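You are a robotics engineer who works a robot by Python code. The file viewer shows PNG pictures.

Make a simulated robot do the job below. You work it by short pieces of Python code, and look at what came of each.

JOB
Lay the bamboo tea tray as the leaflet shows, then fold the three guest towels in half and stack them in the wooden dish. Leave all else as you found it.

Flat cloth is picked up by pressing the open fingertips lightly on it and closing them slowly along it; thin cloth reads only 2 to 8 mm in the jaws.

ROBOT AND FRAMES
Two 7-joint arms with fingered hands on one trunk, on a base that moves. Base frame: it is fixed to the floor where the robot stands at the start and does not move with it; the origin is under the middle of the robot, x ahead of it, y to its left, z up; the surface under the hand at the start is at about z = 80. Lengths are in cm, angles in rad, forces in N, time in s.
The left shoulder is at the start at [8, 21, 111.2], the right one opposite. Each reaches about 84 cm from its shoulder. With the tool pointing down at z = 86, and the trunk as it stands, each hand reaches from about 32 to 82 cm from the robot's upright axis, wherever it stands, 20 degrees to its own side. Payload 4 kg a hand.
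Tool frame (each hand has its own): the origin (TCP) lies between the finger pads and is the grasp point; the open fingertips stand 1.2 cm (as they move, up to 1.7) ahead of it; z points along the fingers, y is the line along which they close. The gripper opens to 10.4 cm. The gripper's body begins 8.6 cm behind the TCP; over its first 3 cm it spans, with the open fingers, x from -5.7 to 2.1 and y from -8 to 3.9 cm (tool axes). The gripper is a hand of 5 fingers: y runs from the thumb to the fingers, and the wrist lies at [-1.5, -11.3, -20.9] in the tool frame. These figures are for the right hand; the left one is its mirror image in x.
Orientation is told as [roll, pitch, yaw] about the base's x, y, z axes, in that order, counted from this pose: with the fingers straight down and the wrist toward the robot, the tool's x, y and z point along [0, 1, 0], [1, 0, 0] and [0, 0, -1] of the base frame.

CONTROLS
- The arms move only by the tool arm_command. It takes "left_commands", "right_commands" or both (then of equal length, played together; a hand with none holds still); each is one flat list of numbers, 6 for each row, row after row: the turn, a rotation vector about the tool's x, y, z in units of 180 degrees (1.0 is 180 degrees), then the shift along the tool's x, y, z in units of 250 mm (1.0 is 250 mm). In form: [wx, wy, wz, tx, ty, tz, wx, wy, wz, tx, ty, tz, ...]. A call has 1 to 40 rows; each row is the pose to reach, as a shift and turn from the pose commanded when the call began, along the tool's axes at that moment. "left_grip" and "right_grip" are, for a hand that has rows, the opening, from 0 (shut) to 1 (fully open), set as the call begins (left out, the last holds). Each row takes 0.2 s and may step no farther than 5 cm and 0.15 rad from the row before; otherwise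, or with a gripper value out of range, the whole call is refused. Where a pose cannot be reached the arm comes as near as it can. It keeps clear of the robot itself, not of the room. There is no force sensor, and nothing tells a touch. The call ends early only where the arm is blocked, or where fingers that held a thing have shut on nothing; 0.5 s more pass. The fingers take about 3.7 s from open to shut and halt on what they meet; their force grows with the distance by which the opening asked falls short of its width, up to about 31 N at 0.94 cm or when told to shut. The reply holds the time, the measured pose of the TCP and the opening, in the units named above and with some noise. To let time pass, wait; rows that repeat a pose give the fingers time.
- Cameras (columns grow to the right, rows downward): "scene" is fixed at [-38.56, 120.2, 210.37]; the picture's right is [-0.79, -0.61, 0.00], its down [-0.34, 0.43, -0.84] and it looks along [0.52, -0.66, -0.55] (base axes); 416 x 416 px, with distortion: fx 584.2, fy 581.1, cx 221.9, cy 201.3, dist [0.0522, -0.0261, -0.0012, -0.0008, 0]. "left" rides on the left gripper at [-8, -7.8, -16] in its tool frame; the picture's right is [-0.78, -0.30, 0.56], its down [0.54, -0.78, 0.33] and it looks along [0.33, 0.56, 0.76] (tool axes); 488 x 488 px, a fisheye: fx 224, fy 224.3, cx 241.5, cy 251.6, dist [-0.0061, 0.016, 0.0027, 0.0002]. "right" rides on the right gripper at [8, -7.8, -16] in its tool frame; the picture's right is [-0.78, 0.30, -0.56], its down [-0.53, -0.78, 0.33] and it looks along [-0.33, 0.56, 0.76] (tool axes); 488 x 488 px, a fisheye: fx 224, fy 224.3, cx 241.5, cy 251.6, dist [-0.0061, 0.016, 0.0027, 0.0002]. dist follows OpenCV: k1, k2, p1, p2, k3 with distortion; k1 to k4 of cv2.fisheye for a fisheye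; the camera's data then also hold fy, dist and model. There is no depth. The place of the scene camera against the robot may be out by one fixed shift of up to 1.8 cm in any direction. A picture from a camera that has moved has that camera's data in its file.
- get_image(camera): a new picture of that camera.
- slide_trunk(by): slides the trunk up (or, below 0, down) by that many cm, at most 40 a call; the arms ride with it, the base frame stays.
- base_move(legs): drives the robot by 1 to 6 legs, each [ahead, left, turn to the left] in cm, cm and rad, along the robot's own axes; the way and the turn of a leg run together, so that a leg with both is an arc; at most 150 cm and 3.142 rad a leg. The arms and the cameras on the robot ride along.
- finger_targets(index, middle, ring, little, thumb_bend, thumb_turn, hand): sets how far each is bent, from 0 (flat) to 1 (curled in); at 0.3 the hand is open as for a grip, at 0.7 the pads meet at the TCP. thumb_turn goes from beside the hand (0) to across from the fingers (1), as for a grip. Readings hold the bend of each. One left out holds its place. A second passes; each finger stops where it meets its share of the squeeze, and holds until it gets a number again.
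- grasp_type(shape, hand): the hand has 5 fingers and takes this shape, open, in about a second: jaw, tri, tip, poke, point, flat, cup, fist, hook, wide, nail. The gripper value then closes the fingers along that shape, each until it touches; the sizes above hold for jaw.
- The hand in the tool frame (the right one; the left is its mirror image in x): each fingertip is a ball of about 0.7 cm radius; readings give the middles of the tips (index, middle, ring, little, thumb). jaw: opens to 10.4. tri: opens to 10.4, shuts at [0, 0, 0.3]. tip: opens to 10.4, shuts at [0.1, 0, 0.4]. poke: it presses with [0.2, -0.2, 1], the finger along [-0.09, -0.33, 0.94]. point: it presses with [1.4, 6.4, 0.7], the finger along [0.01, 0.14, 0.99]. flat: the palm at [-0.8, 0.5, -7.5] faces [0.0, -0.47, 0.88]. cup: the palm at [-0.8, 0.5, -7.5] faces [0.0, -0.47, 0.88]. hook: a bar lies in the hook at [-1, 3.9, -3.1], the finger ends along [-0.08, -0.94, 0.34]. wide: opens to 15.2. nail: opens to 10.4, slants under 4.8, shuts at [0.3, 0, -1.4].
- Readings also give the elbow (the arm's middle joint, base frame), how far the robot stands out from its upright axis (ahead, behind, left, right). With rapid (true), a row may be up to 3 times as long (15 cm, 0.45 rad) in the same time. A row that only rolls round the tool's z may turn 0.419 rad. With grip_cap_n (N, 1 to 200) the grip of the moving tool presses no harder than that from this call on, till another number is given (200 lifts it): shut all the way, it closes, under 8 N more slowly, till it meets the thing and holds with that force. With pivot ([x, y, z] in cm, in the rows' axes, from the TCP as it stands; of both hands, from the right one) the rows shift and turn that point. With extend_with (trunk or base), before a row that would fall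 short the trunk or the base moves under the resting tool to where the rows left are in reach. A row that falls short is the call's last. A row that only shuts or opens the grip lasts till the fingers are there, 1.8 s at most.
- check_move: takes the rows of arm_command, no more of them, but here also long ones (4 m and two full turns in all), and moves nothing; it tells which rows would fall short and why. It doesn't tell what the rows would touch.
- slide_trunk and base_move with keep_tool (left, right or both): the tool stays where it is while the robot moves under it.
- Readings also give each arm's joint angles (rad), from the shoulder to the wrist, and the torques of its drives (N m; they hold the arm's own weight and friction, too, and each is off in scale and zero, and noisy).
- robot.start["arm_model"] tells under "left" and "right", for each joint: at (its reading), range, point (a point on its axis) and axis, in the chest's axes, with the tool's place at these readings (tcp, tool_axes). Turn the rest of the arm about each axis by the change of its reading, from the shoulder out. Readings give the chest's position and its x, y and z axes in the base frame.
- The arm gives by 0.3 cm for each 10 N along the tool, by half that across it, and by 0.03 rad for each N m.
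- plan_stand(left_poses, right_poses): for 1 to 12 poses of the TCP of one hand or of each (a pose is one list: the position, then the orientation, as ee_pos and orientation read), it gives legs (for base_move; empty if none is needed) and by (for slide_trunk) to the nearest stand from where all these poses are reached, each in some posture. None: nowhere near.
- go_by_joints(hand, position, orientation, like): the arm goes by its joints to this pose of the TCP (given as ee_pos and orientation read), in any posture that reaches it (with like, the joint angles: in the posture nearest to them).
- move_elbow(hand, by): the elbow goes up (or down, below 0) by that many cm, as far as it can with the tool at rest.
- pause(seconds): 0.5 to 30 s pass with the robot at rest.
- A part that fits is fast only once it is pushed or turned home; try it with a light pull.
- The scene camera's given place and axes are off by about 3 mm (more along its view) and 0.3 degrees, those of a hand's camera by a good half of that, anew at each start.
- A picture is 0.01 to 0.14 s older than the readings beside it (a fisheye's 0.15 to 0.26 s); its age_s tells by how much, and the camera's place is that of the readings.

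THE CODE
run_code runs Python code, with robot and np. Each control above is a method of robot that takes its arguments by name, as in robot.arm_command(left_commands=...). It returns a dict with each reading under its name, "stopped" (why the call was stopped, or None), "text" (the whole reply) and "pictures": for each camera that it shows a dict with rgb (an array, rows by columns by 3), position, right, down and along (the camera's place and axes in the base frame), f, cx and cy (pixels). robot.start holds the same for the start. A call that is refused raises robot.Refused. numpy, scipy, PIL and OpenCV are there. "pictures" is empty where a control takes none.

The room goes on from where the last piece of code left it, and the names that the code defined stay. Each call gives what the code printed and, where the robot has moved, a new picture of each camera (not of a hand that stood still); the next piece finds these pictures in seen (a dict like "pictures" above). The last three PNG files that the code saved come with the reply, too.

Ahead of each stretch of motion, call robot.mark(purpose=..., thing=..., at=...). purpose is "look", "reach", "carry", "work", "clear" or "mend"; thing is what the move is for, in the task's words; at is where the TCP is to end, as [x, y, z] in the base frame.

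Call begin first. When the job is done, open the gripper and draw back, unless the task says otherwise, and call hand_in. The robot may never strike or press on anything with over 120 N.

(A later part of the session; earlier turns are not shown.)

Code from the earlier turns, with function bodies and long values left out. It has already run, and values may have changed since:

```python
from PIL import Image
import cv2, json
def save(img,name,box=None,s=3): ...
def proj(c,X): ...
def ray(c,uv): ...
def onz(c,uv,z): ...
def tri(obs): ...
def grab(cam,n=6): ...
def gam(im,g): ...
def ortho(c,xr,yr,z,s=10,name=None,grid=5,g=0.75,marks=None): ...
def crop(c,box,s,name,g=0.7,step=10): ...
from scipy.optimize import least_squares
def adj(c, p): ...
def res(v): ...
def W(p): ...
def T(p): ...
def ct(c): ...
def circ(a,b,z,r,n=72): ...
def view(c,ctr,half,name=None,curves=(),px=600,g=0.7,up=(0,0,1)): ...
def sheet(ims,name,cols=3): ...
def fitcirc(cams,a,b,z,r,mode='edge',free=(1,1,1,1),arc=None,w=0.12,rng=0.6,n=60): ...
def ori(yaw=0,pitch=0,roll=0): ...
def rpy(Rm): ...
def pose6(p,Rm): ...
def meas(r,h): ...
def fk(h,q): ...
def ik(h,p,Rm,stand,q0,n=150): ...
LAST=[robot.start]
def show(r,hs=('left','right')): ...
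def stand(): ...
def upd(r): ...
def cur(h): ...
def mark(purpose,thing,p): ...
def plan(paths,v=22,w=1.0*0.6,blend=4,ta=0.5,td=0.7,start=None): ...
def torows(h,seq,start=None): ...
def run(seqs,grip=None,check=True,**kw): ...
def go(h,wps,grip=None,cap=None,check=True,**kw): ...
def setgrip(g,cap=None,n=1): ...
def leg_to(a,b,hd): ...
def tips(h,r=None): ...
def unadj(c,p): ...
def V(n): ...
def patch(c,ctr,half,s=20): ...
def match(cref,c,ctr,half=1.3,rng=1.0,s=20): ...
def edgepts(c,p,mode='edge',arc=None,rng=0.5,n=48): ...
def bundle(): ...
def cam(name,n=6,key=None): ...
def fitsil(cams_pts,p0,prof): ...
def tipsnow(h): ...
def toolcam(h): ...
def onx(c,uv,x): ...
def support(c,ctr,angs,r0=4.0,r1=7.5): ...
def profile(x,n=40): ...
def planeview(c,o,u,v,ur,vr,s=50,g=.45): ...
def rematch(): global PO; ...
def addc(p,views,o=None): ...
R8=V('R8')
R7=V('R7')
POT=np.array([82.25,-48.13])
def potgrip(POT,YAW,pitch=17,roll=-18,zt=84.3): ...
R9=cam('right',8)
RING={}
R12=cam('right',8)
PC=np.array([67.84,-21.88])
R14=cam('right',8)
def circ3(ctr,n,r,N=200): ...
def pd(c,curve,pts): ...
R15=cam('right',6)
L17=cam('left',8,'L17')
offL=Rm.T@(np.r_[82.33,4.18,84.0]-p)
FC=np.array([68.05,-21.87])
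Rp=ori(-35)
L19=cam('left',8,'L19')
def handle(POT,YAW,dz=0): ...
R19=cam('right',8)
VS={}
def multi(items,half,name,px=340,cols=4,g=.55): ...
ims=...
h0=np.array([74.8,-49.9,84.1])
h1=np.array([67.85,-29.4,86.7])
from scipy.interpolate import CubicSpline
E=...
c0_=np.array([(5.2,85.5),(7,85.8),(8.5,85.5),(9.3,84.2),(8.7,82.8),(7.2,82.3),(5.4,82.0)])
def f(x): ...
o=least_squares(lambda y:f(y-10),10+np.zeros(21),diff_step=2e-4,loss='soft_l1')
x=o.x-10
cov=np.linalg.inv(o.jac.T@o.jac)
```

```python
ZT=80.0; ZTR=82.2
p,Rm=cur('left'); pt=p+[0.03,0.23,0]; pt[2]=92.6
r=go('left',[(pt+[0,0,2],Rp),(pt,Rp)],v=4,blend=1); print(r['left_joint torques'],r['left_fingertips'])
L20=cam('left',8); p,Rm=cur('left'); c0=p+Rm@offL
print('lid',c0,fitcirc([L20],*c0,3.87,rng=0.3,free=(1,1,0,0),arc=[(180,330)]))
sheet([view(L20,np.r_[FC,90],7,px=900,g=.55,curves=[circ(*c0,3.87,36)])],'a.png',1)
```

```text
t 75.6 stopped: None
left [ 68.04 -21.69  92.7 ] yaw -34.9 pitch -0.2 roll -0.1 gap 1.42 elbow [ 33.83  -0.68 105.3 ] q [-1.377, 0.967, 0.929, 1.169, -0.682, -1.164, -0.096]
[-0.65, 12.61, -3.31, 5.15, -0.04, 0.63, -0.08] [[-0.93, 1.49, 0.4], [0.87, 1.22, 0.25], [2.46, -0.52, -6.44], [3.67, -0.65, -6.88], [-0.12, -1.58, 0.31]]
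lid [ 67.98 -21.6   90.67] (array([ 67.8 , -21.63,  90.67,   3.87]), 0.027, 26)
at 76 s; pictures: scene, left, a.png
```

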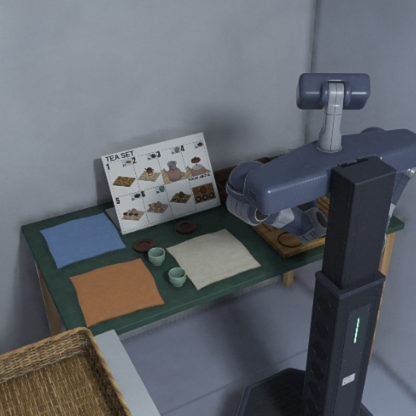

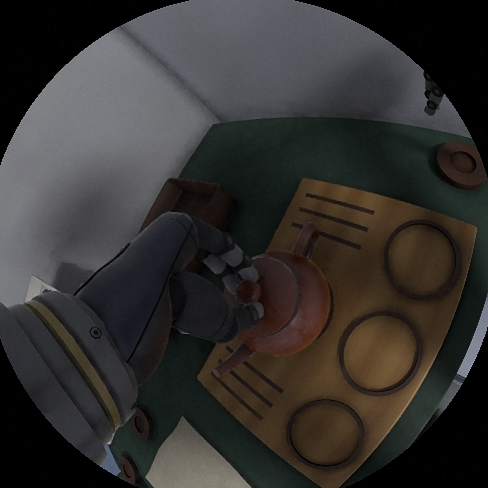

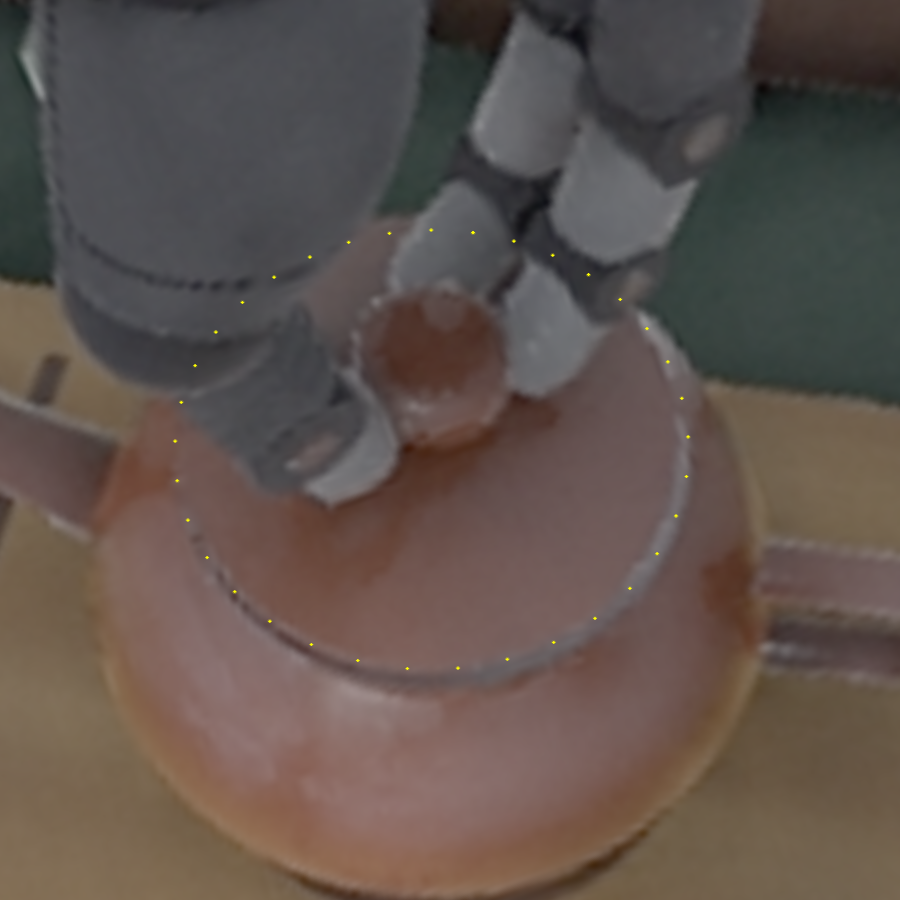

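```python
camsA=[V('L0'),V('R0'),V('S0')]
s2=fitcirc(camsA+[L17,R14,R15],83.1,19.3,81.33,2.0,free=(1,1,0,0),rng=0.5); print('s2',s2)
s3=fitcirc(camsA,80.2,37.7,81.33,2.0,free=(1,1,0,0),rng=0.6); print('s3',s3)
mark('clear','lid',(68,-21.7,99))
r=setgrip({'left':3.8/10.4})
S2=s2[0][:2]; Rl=ori(0)
mark('reach','saucer',np.r_[S2,81.5])
p,Rm=cur('left')
r=go('left',[(p+[0,0,6.5],Rm),(np.r_[S2+[-5,-10],96],ori(-10)),(np.r_[S2,87],Rl)],v=22,blend=5,grip=9.8/10.4)
L21=cam('left',8,'L21')
print(fitcirc([L21],*S2,81.33,2.02,free=(1,1,0,1),rng=0.5),fitcirc([L21],*S2,81.33,4.04,free=(1,1,0,1),rng=0.4,arc=[(-60,100)]))
sheet([view(L21,np.r_[S2,81],7,px=700,g=.55,curves=[circ(*S2,81.33,4.04),circ(*S2,81.33,2.02,36)]),view(cam('scene',6),np.r_[PC,86],12,px=700)],'a.png',2)
```

```text
s2 (array([83.14, 18.81, 81.33,  2.  ]), 0.098, 360)
s3 (array([79.83, 36.95, 81.33,  2.  ]), 0.14, 180)
t 77.3 stopped: None
left [ 68.04 -21.66  92.64] yaw -34.9 pitch -0.2 roll -0.1 gap 3.63 elbow [ 33.83  -0.68 105.3 ] q [-1.377, 0.967, 0.929, 1.169, -0.682, -1.164, -0.096]
t 80.6 stopped: None
left [83.31 18.82 87.01] yaw -0.4 pitch -0.1 roll -0.2 gap 9.7 elbow [ 45.55   6.99 102.7 ] q [-0.745, 0.84, 1.203, 1.374, -0.485, -1.122, -0.482]
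(array([83.07, 18.83, 81.33,  2.01]), 0.018, 60) (array([83.07, 18.84, 81.33,  3.97]), 0.016, 26)
at 81 s; pictures: scene, left, a.png
```

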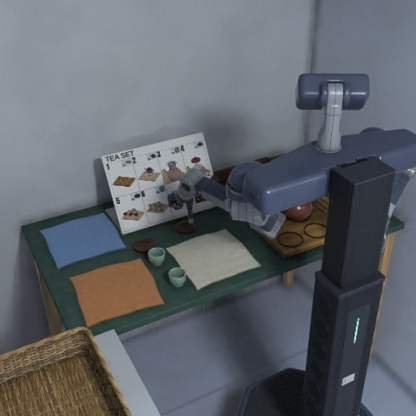

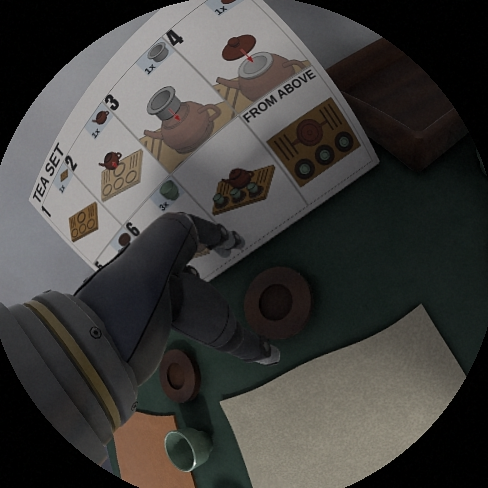

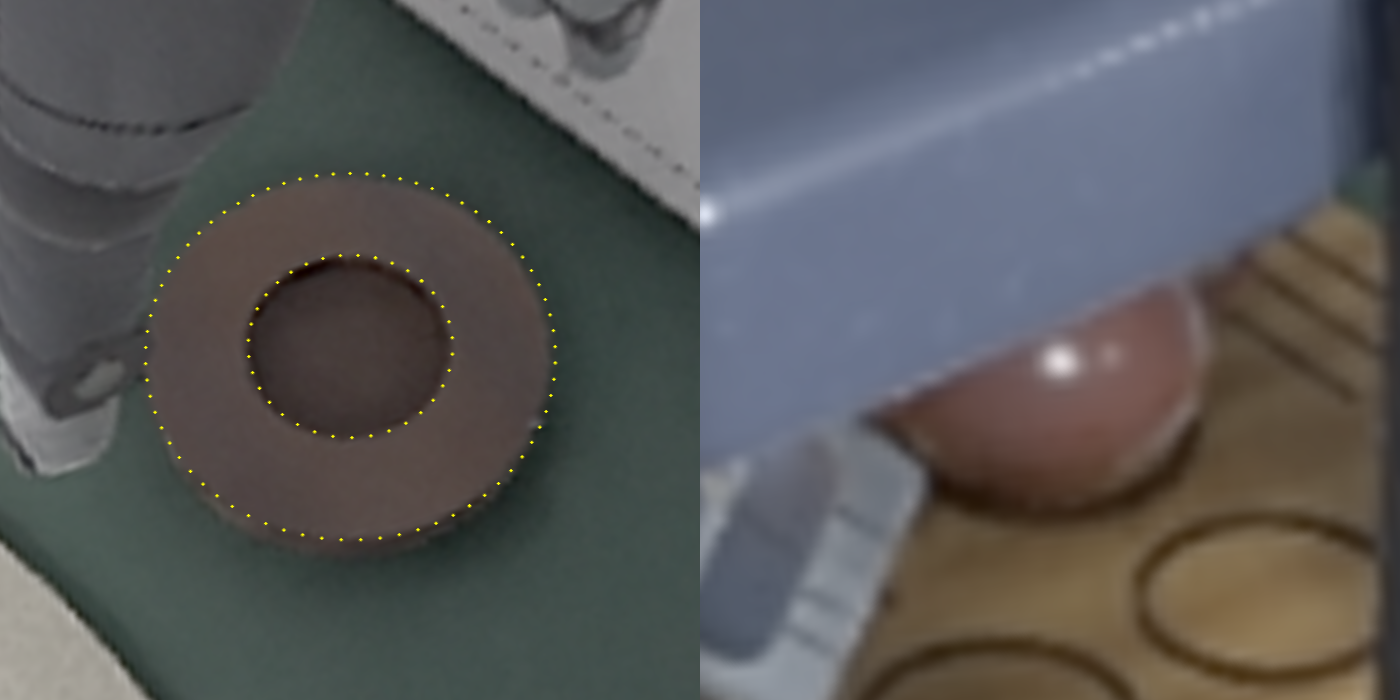

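```python
S1=np.array([52.27,-49.62]); S2=np.array([83.07,18.83]); Rs=ori(-25); Rl=ori(0)
mark('reach','saucers',np.r_[S1,81.45])
zg=81.45
r=run(plan({'right':[(np.r_[S1,84.5],Rs),(np.r_[S1,zg],Rs)],'left':[(np.r_[S2,84.5],Rl),(np.r_[S2,zg],Rl)]},v=7,blend=1.5),{'left':9.4/10.4,'right':9.5/10.4}); show(r)
r=setgrip({'left':6.8/10.4,'right':6.8/10.4},cap=10)
print(tips('left')[[0,1,4]],tips('right')[[0,1,4]])
G={h:cur(h) for h in ('left','right')}
offs={'right':G['right'][1].T@(np.r_[S1,81.33]-G['right'][0]),'left':G['left'][1].T@(np.r_[S2,81.33]-G['left'][0])}; print(offs)
mark('carry','saucers',(55.63,-33.3,83.7))
r=run(plan({h:[(G[h][0]+[0,0,4.5],G[h][1])] for h in G},v=8)); show(r)
def sauc(h,c):
    p,Rm=cur(h); c0=p+Rm@offs[h]; q=fitcirc([c],*c0,2.01,free=(1,1,0,0),rng=0.4); print(h,c0,q)
    return view(c,c0,6,px=700,g=.55,curves=[circ(*c0,4.0),circ(*c0,2.01,36)])
R22=cam('right',8); L22=cam('left',8)
sheet([sauc('left',L22),sauc('right',R22)],'a.png',2)
```

```text
t 82.6 stopped: None
left [83.06 18.79 81.47] yaw 0.1 pitch 0.2 roll 0.1 gap 9.41 elbow [ 44.08   7.88 101.1 ] q [-0.757, 0.759, 1.253, 1.276, -0.438, -0.969, -0.466]
right [ 52.22 -49.64  81.4 ] yaw -25.0 pitch 0.1 roll 0.0 gap 9.27 elbow [ 30.01 -19.63  93.2 ] q [1.527, 0.091, -0.344, 1.73, 0.466, -1.328, -0.742]
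t 83.7 stopped: None
left [83.07 18.83 81.47] yaw 0.1 pitch 0.1 roll 0.1 gap 7.56 elbow [ 44.17   7.92 101.1 ] q [-0.756, 0.759, 1.251, 1.276, -0.438, -0.97, -0.466]
right [ 52.23 -49.64  81.5 ] yaw -25.0 pitch 0.1 roll -0.1 gap 7.49 elbow [ 30.05 -19.72  93.2 ] q [1.525, 0.093, -0.346, 1.731, 0.464, -1.33, -0.738]
[[87.53 18.02 81.11]
 [87.53 19.74 81.14]
 [78.63 18.77 81.2 ]] [[ 56.54 -50.7   81.11]
 [ 55.92 -52.41  81.06]
 [ 48.26 -47.79  81.21]]
{'right': array([0.03, 0.03, 0.17]), 'left': array([-0.  ,  0.  ,  0.14])}
t 85.4 stopped: None
left [83.1  18.76 86.  ] yaw 0.1 pitch 0.2 roll 0.1 gap 7.56 elbow [ 44.84   7.12 102.1 ] q [-0.761, 0.813, 1.21, 1.37, -0.478, -1.091, -0.464]
right [ 52.24 -49.63  85.93] yaw -25.0 pitch -0.0 roll -0.1 gap 7.46 elbow [ 30.21 -21.61  93.3 ] q [1.508, 0.155, -0.335, 1.829, 0.466, -1.466, -0.654]
left [83.1  18.76 85.86] (array([82.97, 18.59, 85.86,  2.01]), 0.025, 60)
right [ 52.28 -49.62  85.76] (array([ 52.3 , -49.47,  85.76,   2.01]), 0.025, 60)
at 85 s; pictures: scene, right, left, a.png
```

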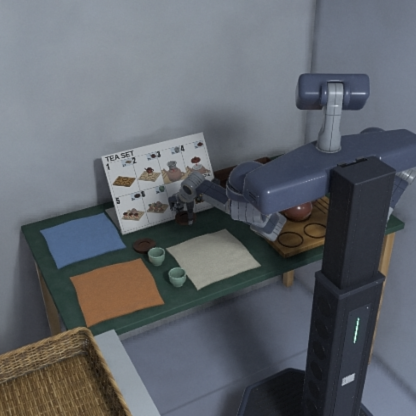

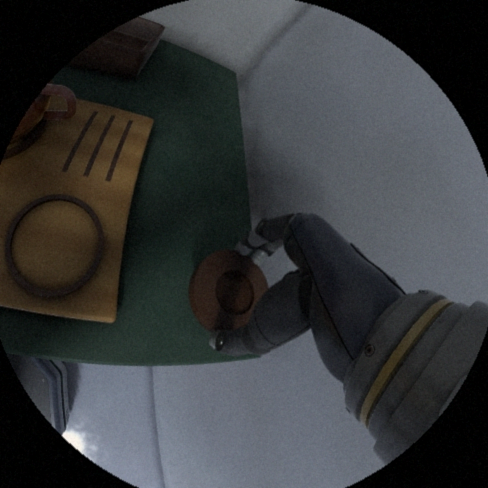

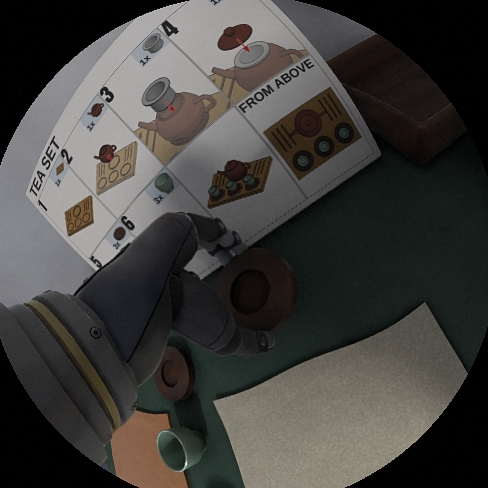

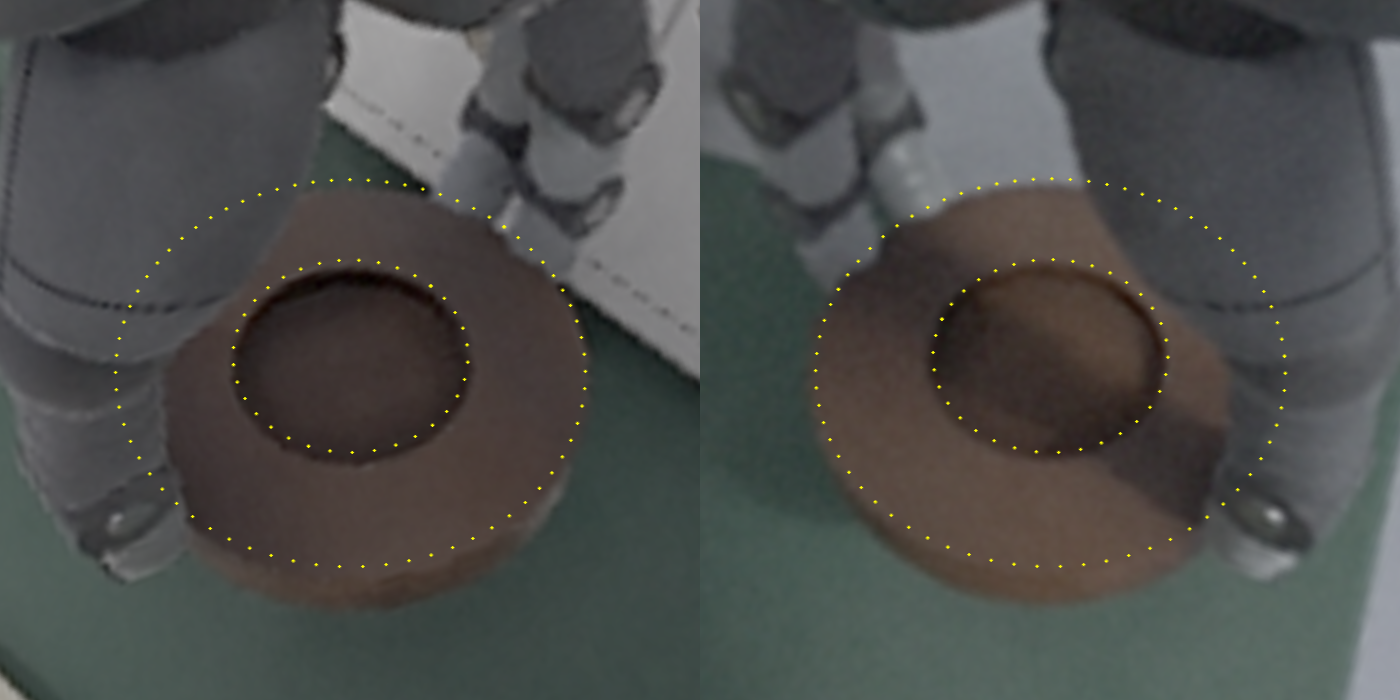

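```python
Rs=ori(-15); Rl=ori(-35); zh=85.0
pr_=np.r_[RING['R'][:2],zh]; pl_=np.r_[RING['L'][:2],zh]
print(ik('right',pr_,Rs,stand(),LAST[0]['right_joint angles'])); print(ik('left',pl_,Rl,stand(),LAST[0]['left_joint angles']))
r=run(plan({'right':[(pr_+[0,-2,1.8],Rs),(pr_,Rs)],'left':[(pl_+[2,3,2.5],Rl),(pl_,Rl)]},v=[20,10],blend=3)); show(r)
def ringcheck(h,c,nm):
    p,Rm=cur(h); c0=p+Rm@np.array([0,0.05,0.2]); q=fitcirc([c],*c0,2.01,free=(1,1,0,0),rng=0.4)[0]
    d=c['position']-c0; az=np.degrees(np.arctan2(d[1],d[0]))
    rg=fitcirc([c],*RING[nm][:2],82.45,4.45,'dark',free=(1,1,0,0),arc=[(az-55,az+55)],rng=0.4)
    print(h,'tcp',p,'saucer seen',q,'ring',rg,RING[nm])
    return view(c,np.r_[RING[nm][:2],83.5],7,px=700,g=.6,curves=[circ(*c0,4.0),circ(*RING[nm][:2],82.6,4.2,48),circ(*RING[nm][:2],82.2,4.7,48)])
R23=cam('right',8); L23=cam('left',8)
sheet([ringcheck('left',L23,'L'),ringcheck('right',R23,'R')],'a.png',2)
```

```text
(array([ 1.35, -0.26, -0.5 ,  2.11,  0.25, -1.36, -0.62]), 0.0, array([27.23, -9.77, 94.71]), array([ 44.29, -31.84, 105.93]))
(array([-1.86,  0.33,  1.06,  1.74, -0.37, -1.25,  0.11]), 0.0, array([26.01, 15.39, 94.52]), array([ 47.26,  -2.57, 105.92]))
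t 88.7 stopped: None
left [ 55.72 -10.3   84.89] yaw -35.1 pitch -0.0 roll 0.1 gap 7.56 elbow [27.68 17.15 94.  ] q [-1.798, 0.262, 0.934, 1.761, -0.346, -1.276, 0.19]
right [ 55.72 -33.36  85.04] yaw -15.5 pitch -0.3 roll 0.2 gap 7.59 elbow [27.45 -9.63 94.8 ] q [1.323, -0.269, -0.468, 2.131, 0.25, -1.365, -0.618]
left tcp [ 55.72 -10.3   84.89] saucer seen [ 55.59 -10.34  84.69   2.01] ring (array([ 56.3 , -10.24,  82.45,   4.45]), 0.028, 13) [ 55.69 -10.31  82.12   4.42]
right tcp [ 55.72 -33.36  85.04] saucer seen [ 55.72 -33.21  84.84   2.01] ring (array([ 55.5 , -33.14,  82.45,   4.45]), 0.042, 16) [ 55.63 -33.32  82.17   4.44]
at 89 s; pictures: scene, right, left, a.png
```

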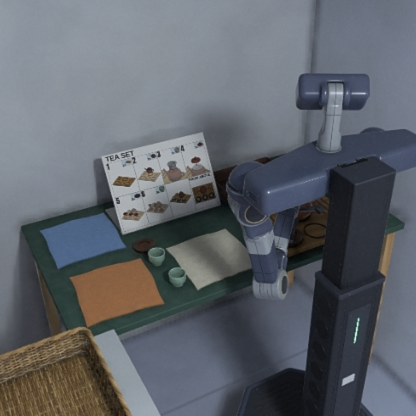

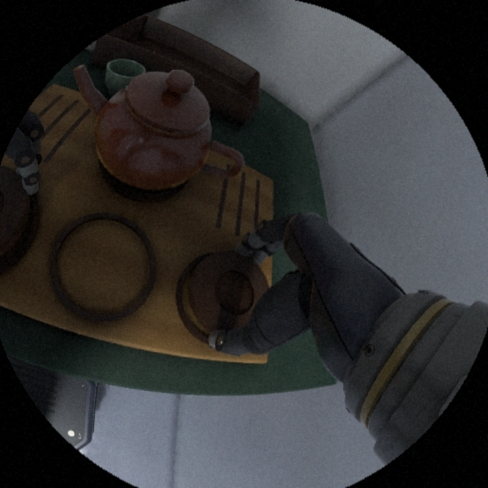

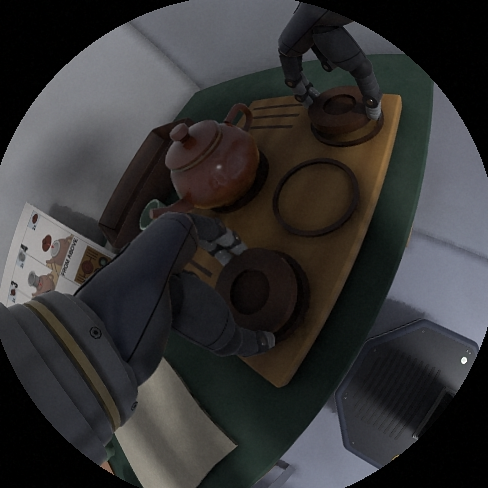

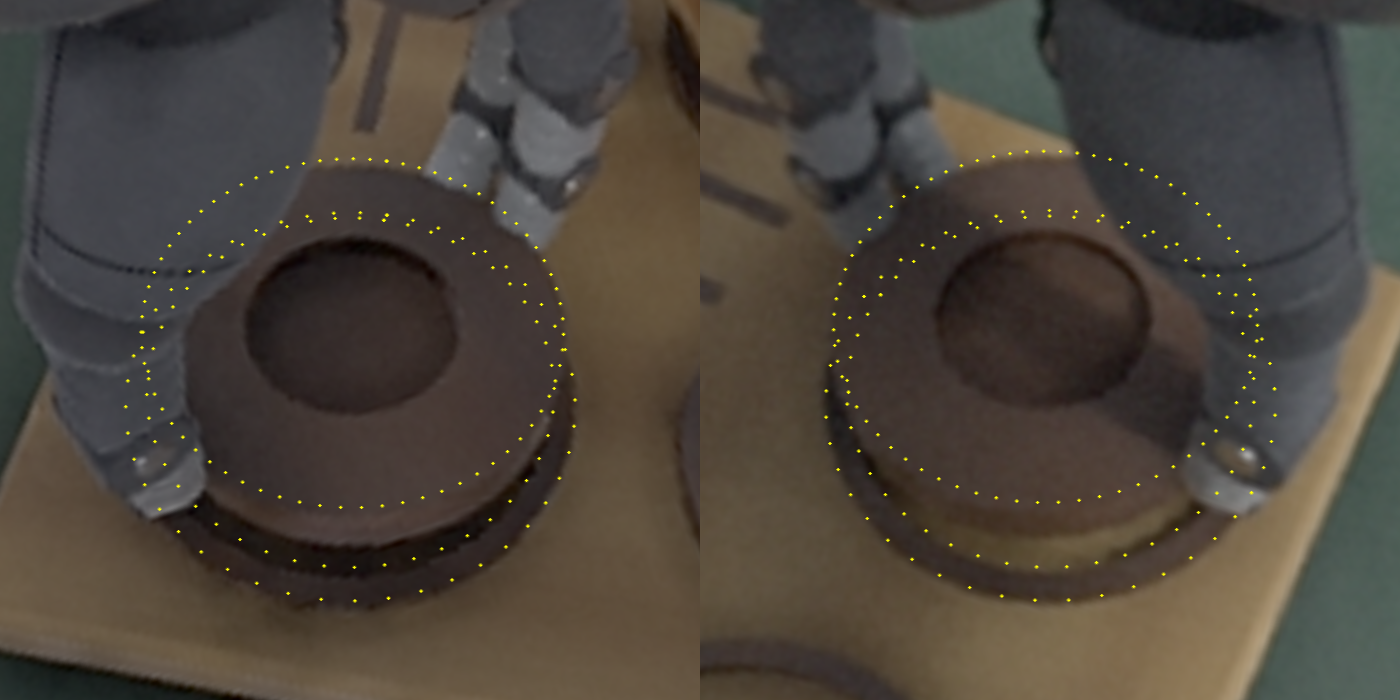

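```python
pr_=np.r_[RING['R'][:2]+[-0.03,0.0],83.78]; pl_=np.r_[RING['L'][:2]+[0.0,0.0],83.78]
r=run(plan({'right':[(pr_,Rs)],'left':[(pl_,Rl)]},v=3)); show(r)
R24=cam('right',6); L24=cam('left',6)
sheet([ringcheck('left',L24,'L'),ringcheck('right',R24,'R'),view(L24,np.r_[RING['R'][:2],83],7,px=700,g=.6),view(R24,np.r_[PC,87],11,px=700,g=.55)],'a.png',2)
```

```text
t 90.7 stopped: None
left [ 55.75 -10.27  83.83] yaw -35.1 pitch -0.0 roll 0.1 gap 7.56 elbow [29.12 18.85 93.6 ] q [-1.637, 0.201, 0.73, 1.738, -0.307, -1.26, 0.264]
right [ 55.64 -33.26  83.79] yaw -15.0 pitch 0.1 roll 0.1 gap 7.49 elbow [27.27 -8.72 95.2 ] q [1.323, -0.3, -0.447, 2.103, 0.265, -1.312, -0.668]
left tcp [ 55.75 -10.27  83.83] saucer seen [ 55.6  -10.31  83.63   2.01] ring (array([ 55.95, -10.21,  82.45,   4.45]), 0.03, 15) [ 55.69 -10.31  82.12   4.42]
right tcp [ 55.64 -33.26  83.79] saucer seen [ 55.64 -33.18  83.59   2.01] ring (array([ 55.81, -33.55,  82.45,   4.45]), 0.024, 15) [ 55.63 -33.32  82.17   4.44]
at 91 s; pictures: scene, right, left, a.png
```

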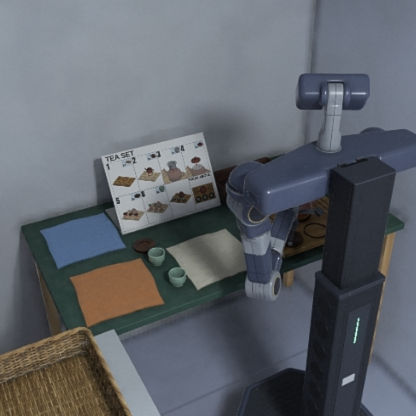

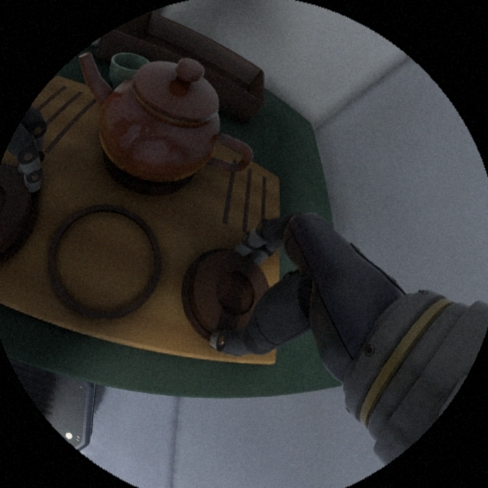

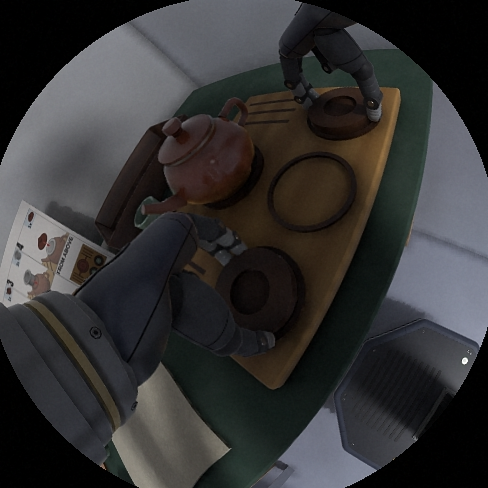

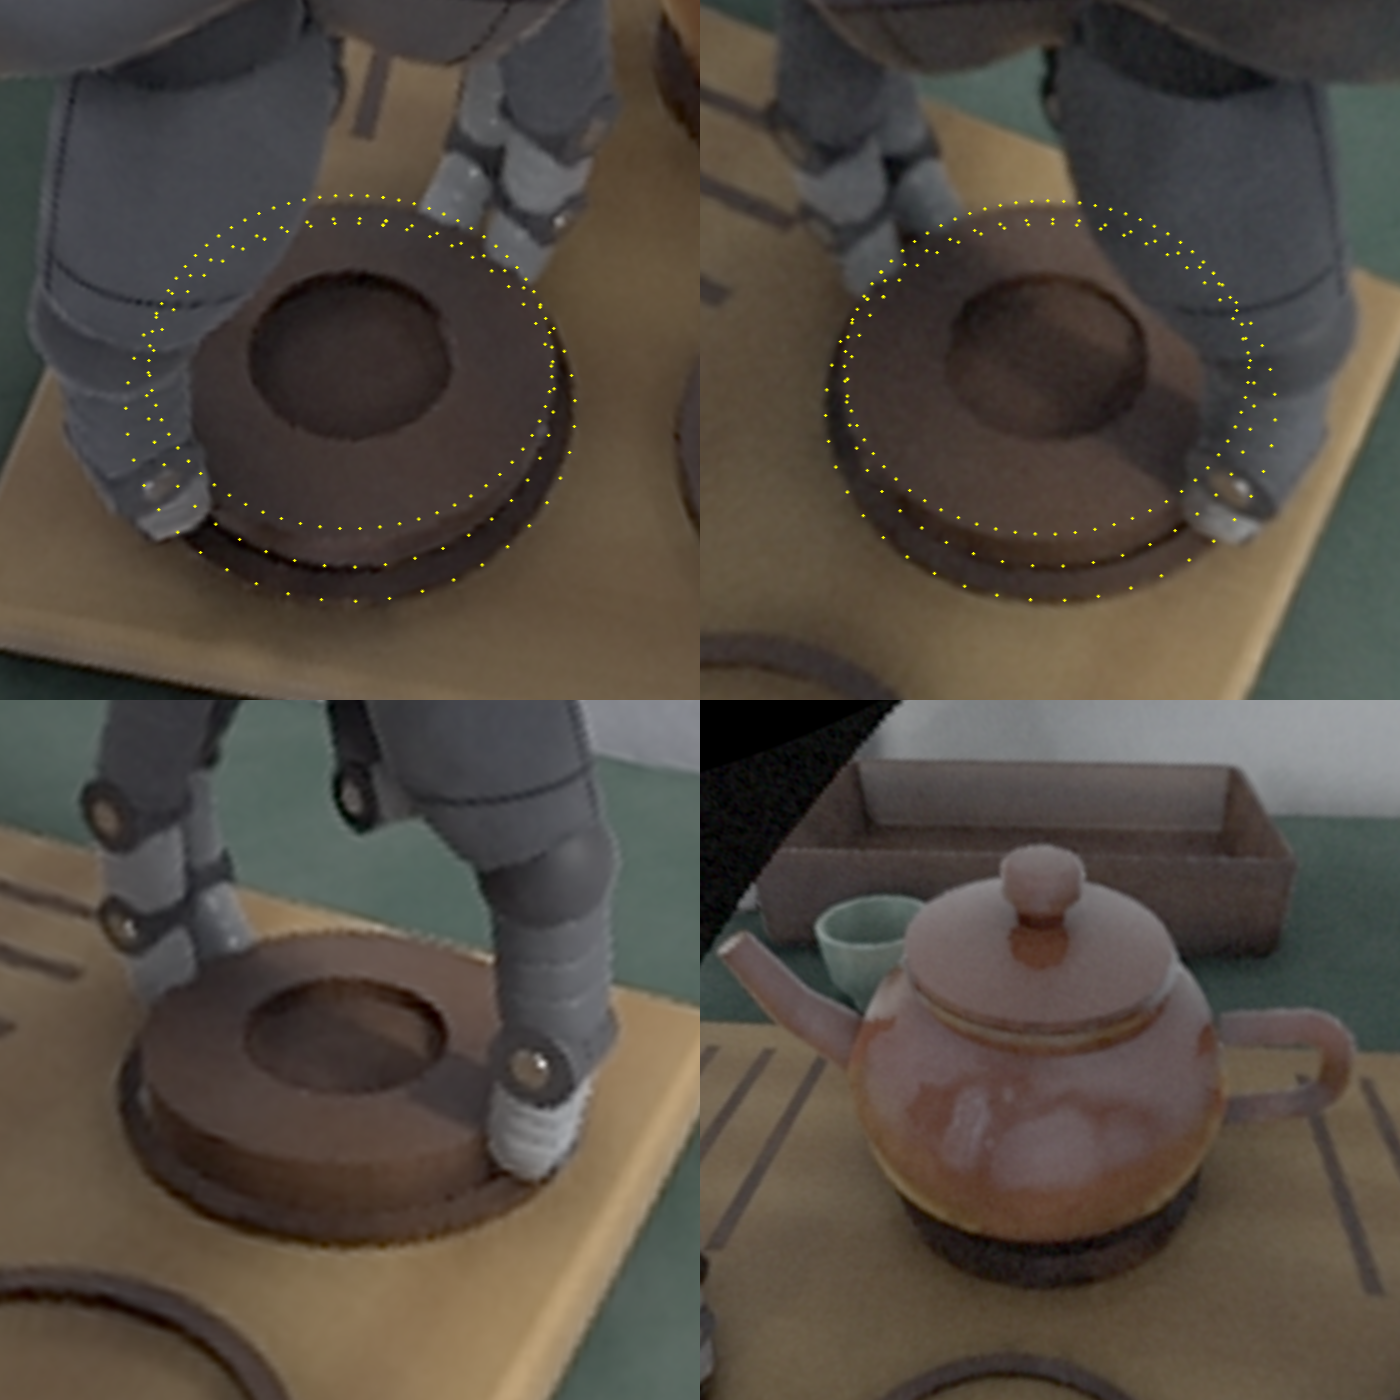

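```python
a1,vr=view(R24,np.r_[PC,87],11,px=1000,g=.5); a2,vl=view(L24,np.r_[PC,87],11,px=1000,g=.55)
Image.fromarray(a1).save('a.png'); Image.fromarray(a2).save('b.png')
```

```text
at 91 s; pictures: a.png, b.png
```

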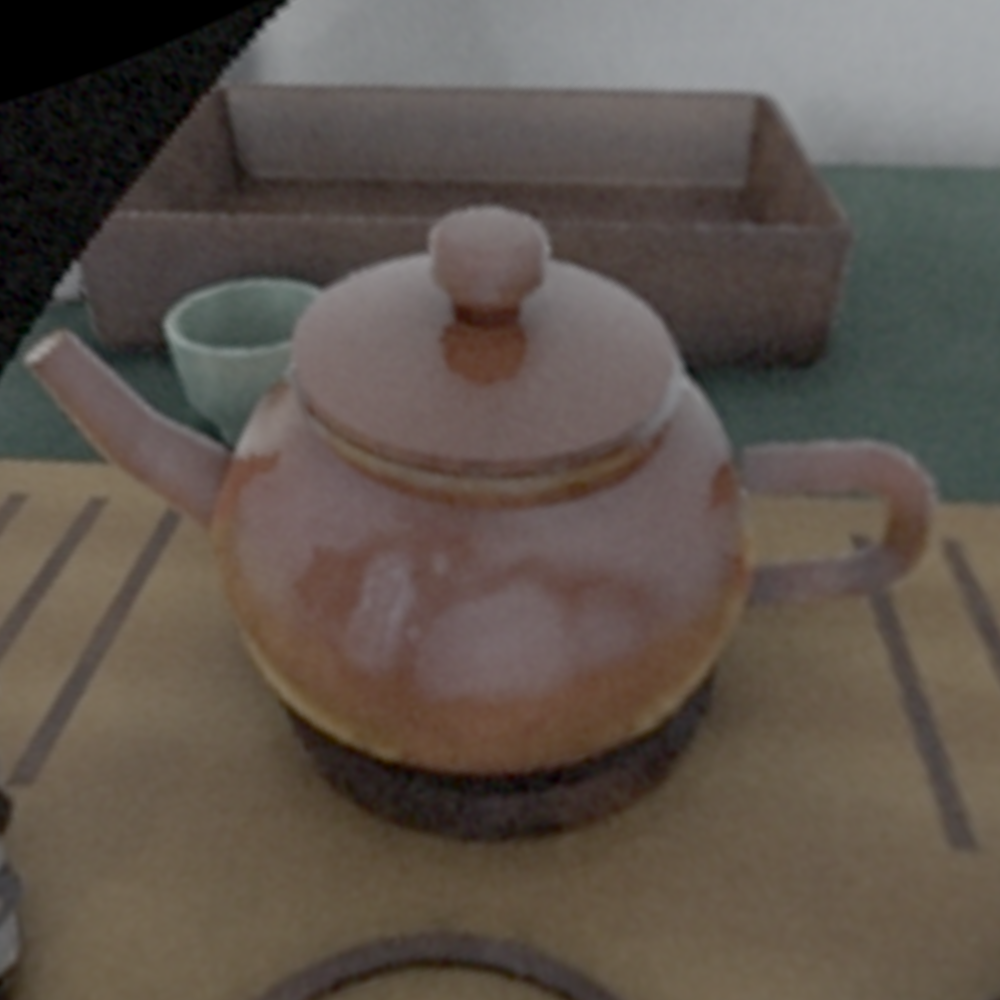

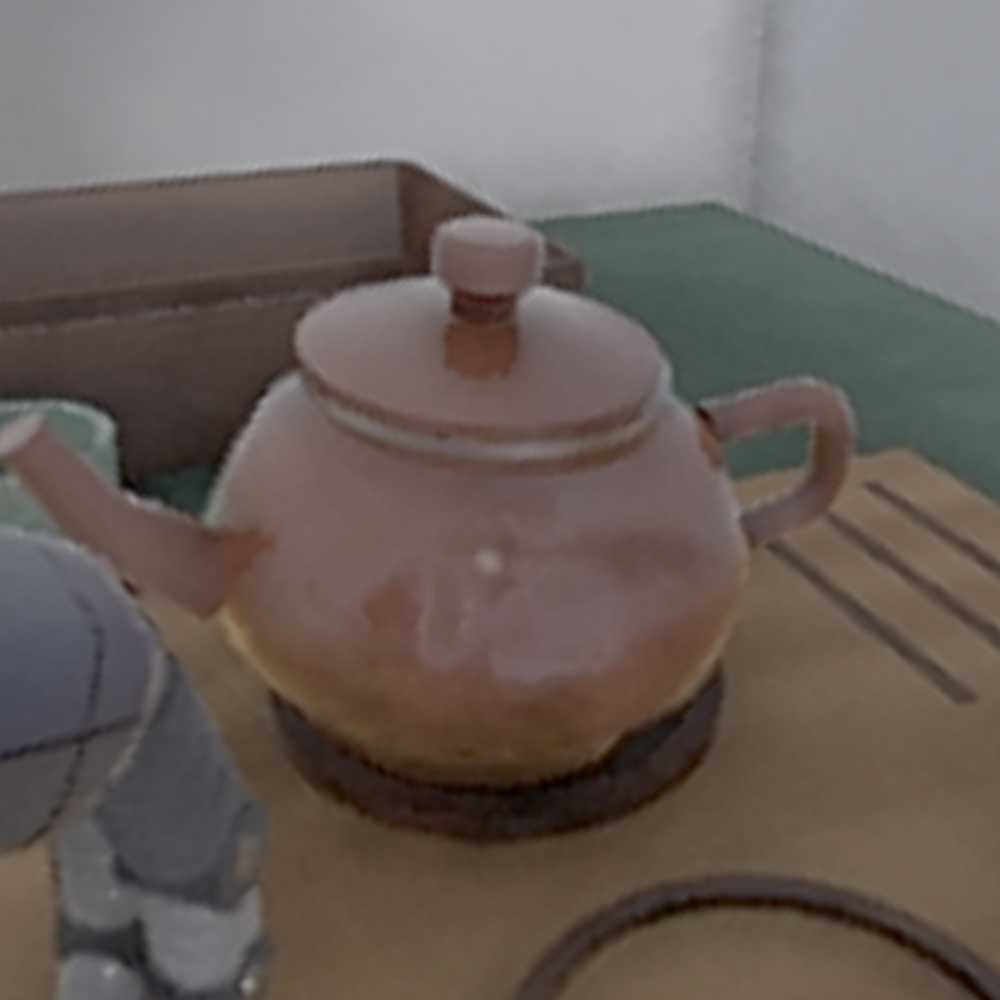

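```python
er=[(293,355),(305,398),(345,435),(400,456),(480,467),(560,461),(630,438),(670,400),(678,365),(660,315),(600,275),(400,257),(340,280),(305,318)]
el=[(297,345),(310,315),(360,288),(420,277),(560,293),(620,315),(660,347),(668,372),(650,400),(600,423),(520,435),(440,428),(370,407),(320,378)]
def f(x):
    x=x-10; c0=np.r_[PC,90.6]+x[:3]; cu=circ3(c0,[x[3],x[4],1],3.87+x[5])
    return np.r_[pd(vr,cu,er),pd(vl,cu,el)]
o=least_squares(f,10+np.zeros(6),diff_step=1e-3,loss='soft_l1',f_scale=3); x=o.x-10; lc=np.r_[PC,90.6]+x[:3]; n=np.array([x[3],x[4],1]); print('lid',lc,'tilt deg',np.degrees(x[3:5]),x[5],np.std(o.fun))
print('knob',tri([(vr,(490,240)),(vl,(488,238))]),'spout',tri([(vr,(43,350)),(vl,(21,433))]))
br=[(213,520),(220,575),(250,650),(300,718),(380,760),(480,775),(600,757),(700,680),(745,590),(748,520),(735,450),(240,440)]
bl=[(207,530),(225,630),(275,690),(350,750),(480,783),(600,760),(700,680),(745,590),(745,520),(725,460),(235,440)]
rr=[(290,715),(330,780),(400,822),(490,840),(580,828),(660,785),(708,722)]
rl=[(272,715),(290,765),(350,805),(420,832),(500,841),(600,825),(680,780),(718,720)]
def f(x):
    x=x-10; cu=circ(PC[0]+x[0],PC[1]+x[1],82.2,5.25+x[2],200); return np.r_[pd(vr,cu,rr),pd(vl,cu,rl)]
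o=least_squares(f,10+np.zeros(3),diff_step=1e-3); x=o.x-10; rc=PC+x[:2]; print('ring',rc,x[2],np.std(o.fun))
pf_=[(3.7,7.5),(4.9,6.3),(5.48,5.47),(5.82,4.88),(5.96,3.75),(5.85,2.7),(5.53,2.1),(4.9,1.1),(4.3,0.4)]
def f(x):
    x=x-10; nn=n/np.linalg.norm(n); c0=np.r_[PC,82.45]+x[:3]
    P=np.vstack([circ3(c0+nn*z,nn,r_+x[3],90) for r_,z in pf_]); out=[]
    for c,pts in ((vr,br),(vl,bl)):
        hull=cv2.convexHull(proj(c,P).astype(np.float32)); out+=[cv2.pointPolygonTest(hull,(float(u),float(v)),True) for u,v in pts]
    return np.array(out)
o=least_squares(f,10+np.zeros(4),diff_step=1e-3,loss='soft_l1',f_scale=3); x=o.x-10; print('foot from belly',np.r_[PC,82.45]+x[:3],x[3],np.std(o.fun)); print('foot from lid',lc-8.3*n)
print('handle',tri([(vr,(908,510)),(vl,(832,440))]))
```

```text
lid [ 68.11 -21.59  90.58] tilt deg [-5.81 -3.08] -0.01969973414163384 2.8023714795979373
knob (array([ 68.01, -21.68,  92.86]), [0.02, 0.02]) spout (array([ 67.87, -12.38,  90.24]), [0.03, 0.03])
ring [ 67.81 -21.78] 0.03734081530449096 3.2471753151295557
foot from belly [ 68.55 -21.3   82.3 ] 0.007388194677998783 2.8485196843026523
foot from lid [ 68.96 -21.15  82.28]
handle (array([ 68.15, -30.79,  86.88]), [0.11, 0.11])
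at 91 s; pictures: none, as the robot has not moved
```

```python
mark('clear','saucers',(55.7,-10.3,90))
r=setgrip({'left':9.4/10.4,'right':9.4/10.4})
ud=np.array([0.78,0.63,0]); ud/=np.linalg.norm(ud)
Rn=ori(-80); ti=np.array(r['left_fingertips'][0]); print(ti)
def nudge_pose(d): return np.r_[rc,86.0]+d*ud-Rn@ti
pn=nudge_pose(8.3); print(pn,ik('left',pn,Rn,stand(),r['left_joint angles']))
mark('mend','teapot',nudge_pose(6.5))
pl,Rl=cur('left'); pr,Rr=cur('right')
r=run(plan({'left':[(pl+[0,1,10.5],Rl),(pn+[0,1,9],Rn),(pn,Rn)],'right':[(pr+[0,0,5],Rr),(pr+[0,0,5.5],Rr),(pr+[0,0,5.5],Rr)]},v=[18,18,12],blend=3)); show(r)
print(tips('left'))
R25=cam('right',8); L25=cam('left',8)
sheet([view(R25,np.r_[PC,87],13,px=700,g=.55,curves=[tips('left')]),view(L25,np.r_[PC+[3,3],87],12,px=700,g=.55,curves=[tips('left')])],'a.png',2)
```

```text
t 92.2 stopped: None
left [ 55.75 -10.28  83.85] yaw -35.1 pitch -0.0 roll 0.1 gap 9.44 elbow [29.16 18.76 93.6 ] q [-1.637, 0.201, 0.73, 1.738, -0.307, -1.26, 0.264]
right [ 55.64 -33.26  83.73] yaw -15.0 pitch 0.1 roll 0.1 gap 9.47 elbow [27.27 -8.72 95.2 ] q [1.323, -0.298, -0.447, 2.101, 0.265, -1.312, -0.667]
[-0.86  5.44  0.41]
[ 74.17 -11.06  86.41] (array([-0.79,  0.87,  0.69,  0.93,  0.08, -1.4 , -1.17]), 0.0, array([ 44.67,   6.85, 102.84]), array([ 73.68,   0.37, 107.34]))
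t 95.8 stopped: None
left [ 74.16 -11.05  86.34] yaw -79.8 pitch 0.1 roll -0.2 gap 9.44 elbow [ 44.83   7.66 101.7 ] q [-0.78, 0.826, 0.618, 0.99, 0.14, -1.412, -1.129]
right [ 55.61 -33.33  89.2 ] yaw -15.0 pitch 0.1 roll 0.1 gap 9.47 elbow [ 27.88 -12.16  94.1 ] q [1.306, -0.18, -0.482, 2.232, 0.264, -1.52, -0.531]
[[ 74.28 -16.56  85.94]
 [ 75.95 -16.17  85.91]
 [ 76.52  -9.84  91.9 ]
 [ 77.55  -9.53  92.58]
 [ 73.18  -5.72  86.08]]
at 96 s; pictures: scene, right, left, a.png
```

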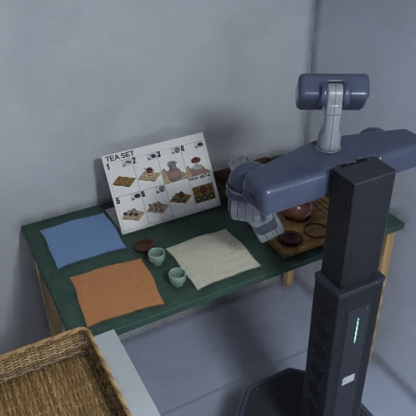

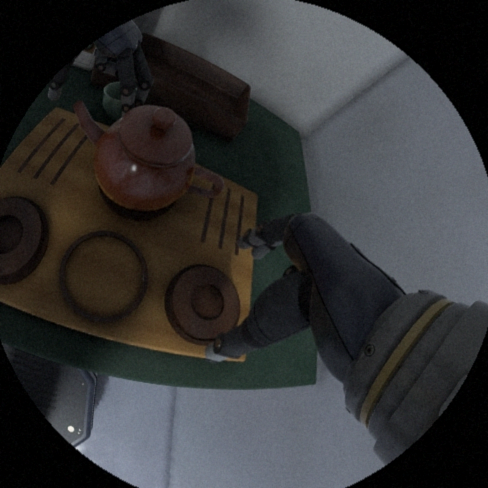

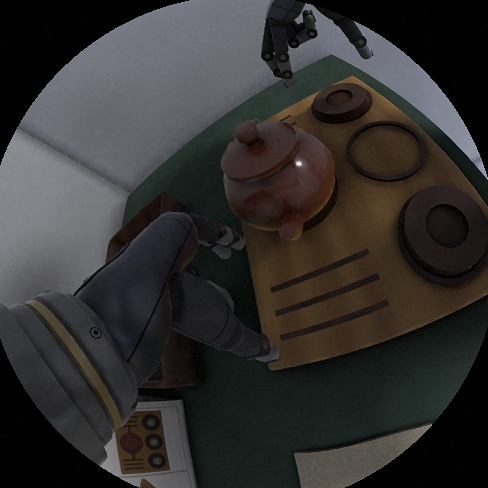

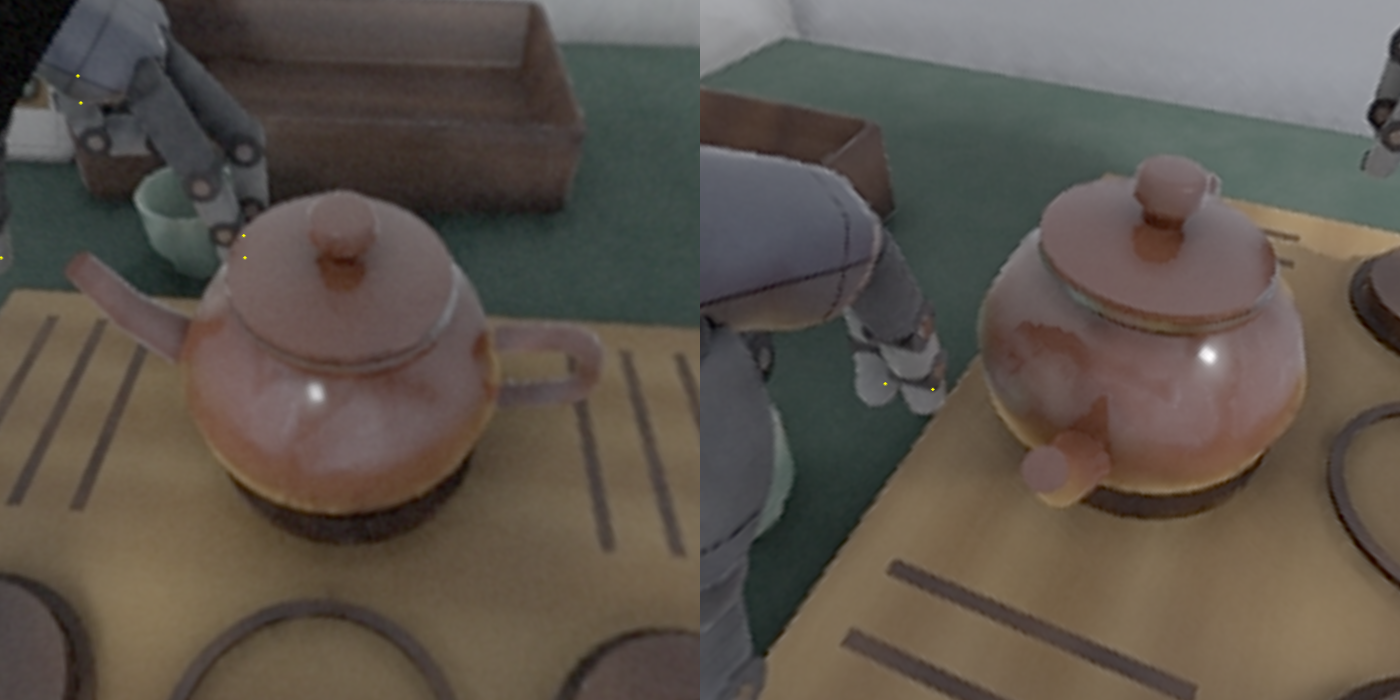

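```python
a2,vl2=view(L25,np.r_[PC+[0.2,0.2],88],8,px=1000,g=.55); Image.fromarray(a2).save('b.png')
```

```text
at 96 s; pictures: b.png
```

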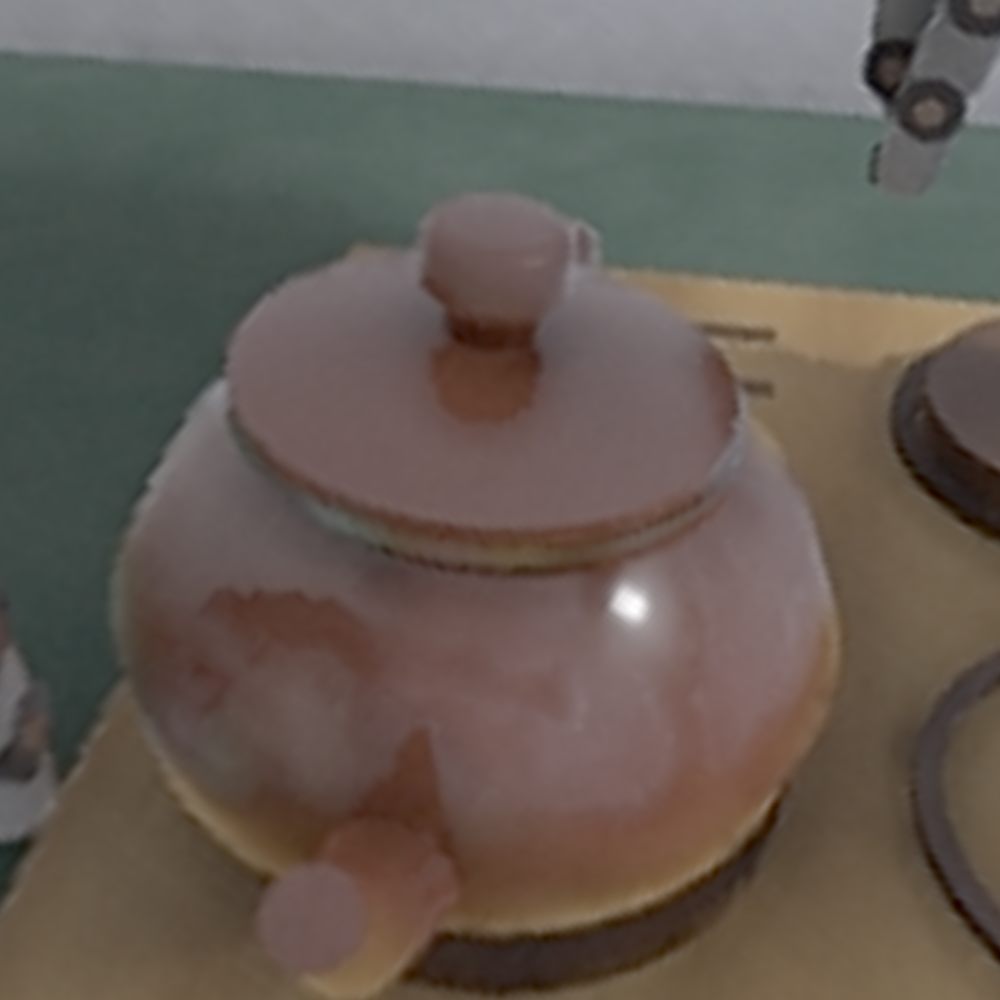

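```python
r=go('left',[(nudge_pose(7.3),Rn),(nudge_pose(6.55),Rn)],v=[3,1],blend=0.1,td=0.3)
print(tips('left')[0],np.linalg.norm(tips('left')[0,:2]-rc),r['left_joint torques'])
R26=cam('right',8); L26=cam('left',8)
def vert(a,b): return np.c_[np.full(40,a),np.full(40,b),np.linspace(82,94,40)]
sheet([view(R26,np.r_[rc,87.5],9,px=700,g=.55,curves=[vert(*rc)]),view(L26,np.r_[rc,87.5],9,px=700,g=.55,curves=[vert(*rc)]),view(R25,np.r_[rc,87.5],9,px=700,g=.55,curves=[vert(*rc)]),view(L25,np.r_[rc,87.5],9,px=700,g=.55,curves=[vert(*rc)])],'a.png',2)
```

```text
t 97.6 stopped: None
left [ 72.84 -12.09  86.36] yaw -79.6 pitch 0.1 roll -0.1 gap 9.47 elbow [ 43.74   7.4  101.2 ] q [-0.822, 0.803, 0.614, 1.03, 0.141, -1.408, -1.093]
[ 73.02 -17.5   85.96] 6.742762213758805 [-1.11, 13.5, -1.73, 5.84, 0.9, 0.15, -0.07]
at 98 s; pictures: scene, left, a.png
```

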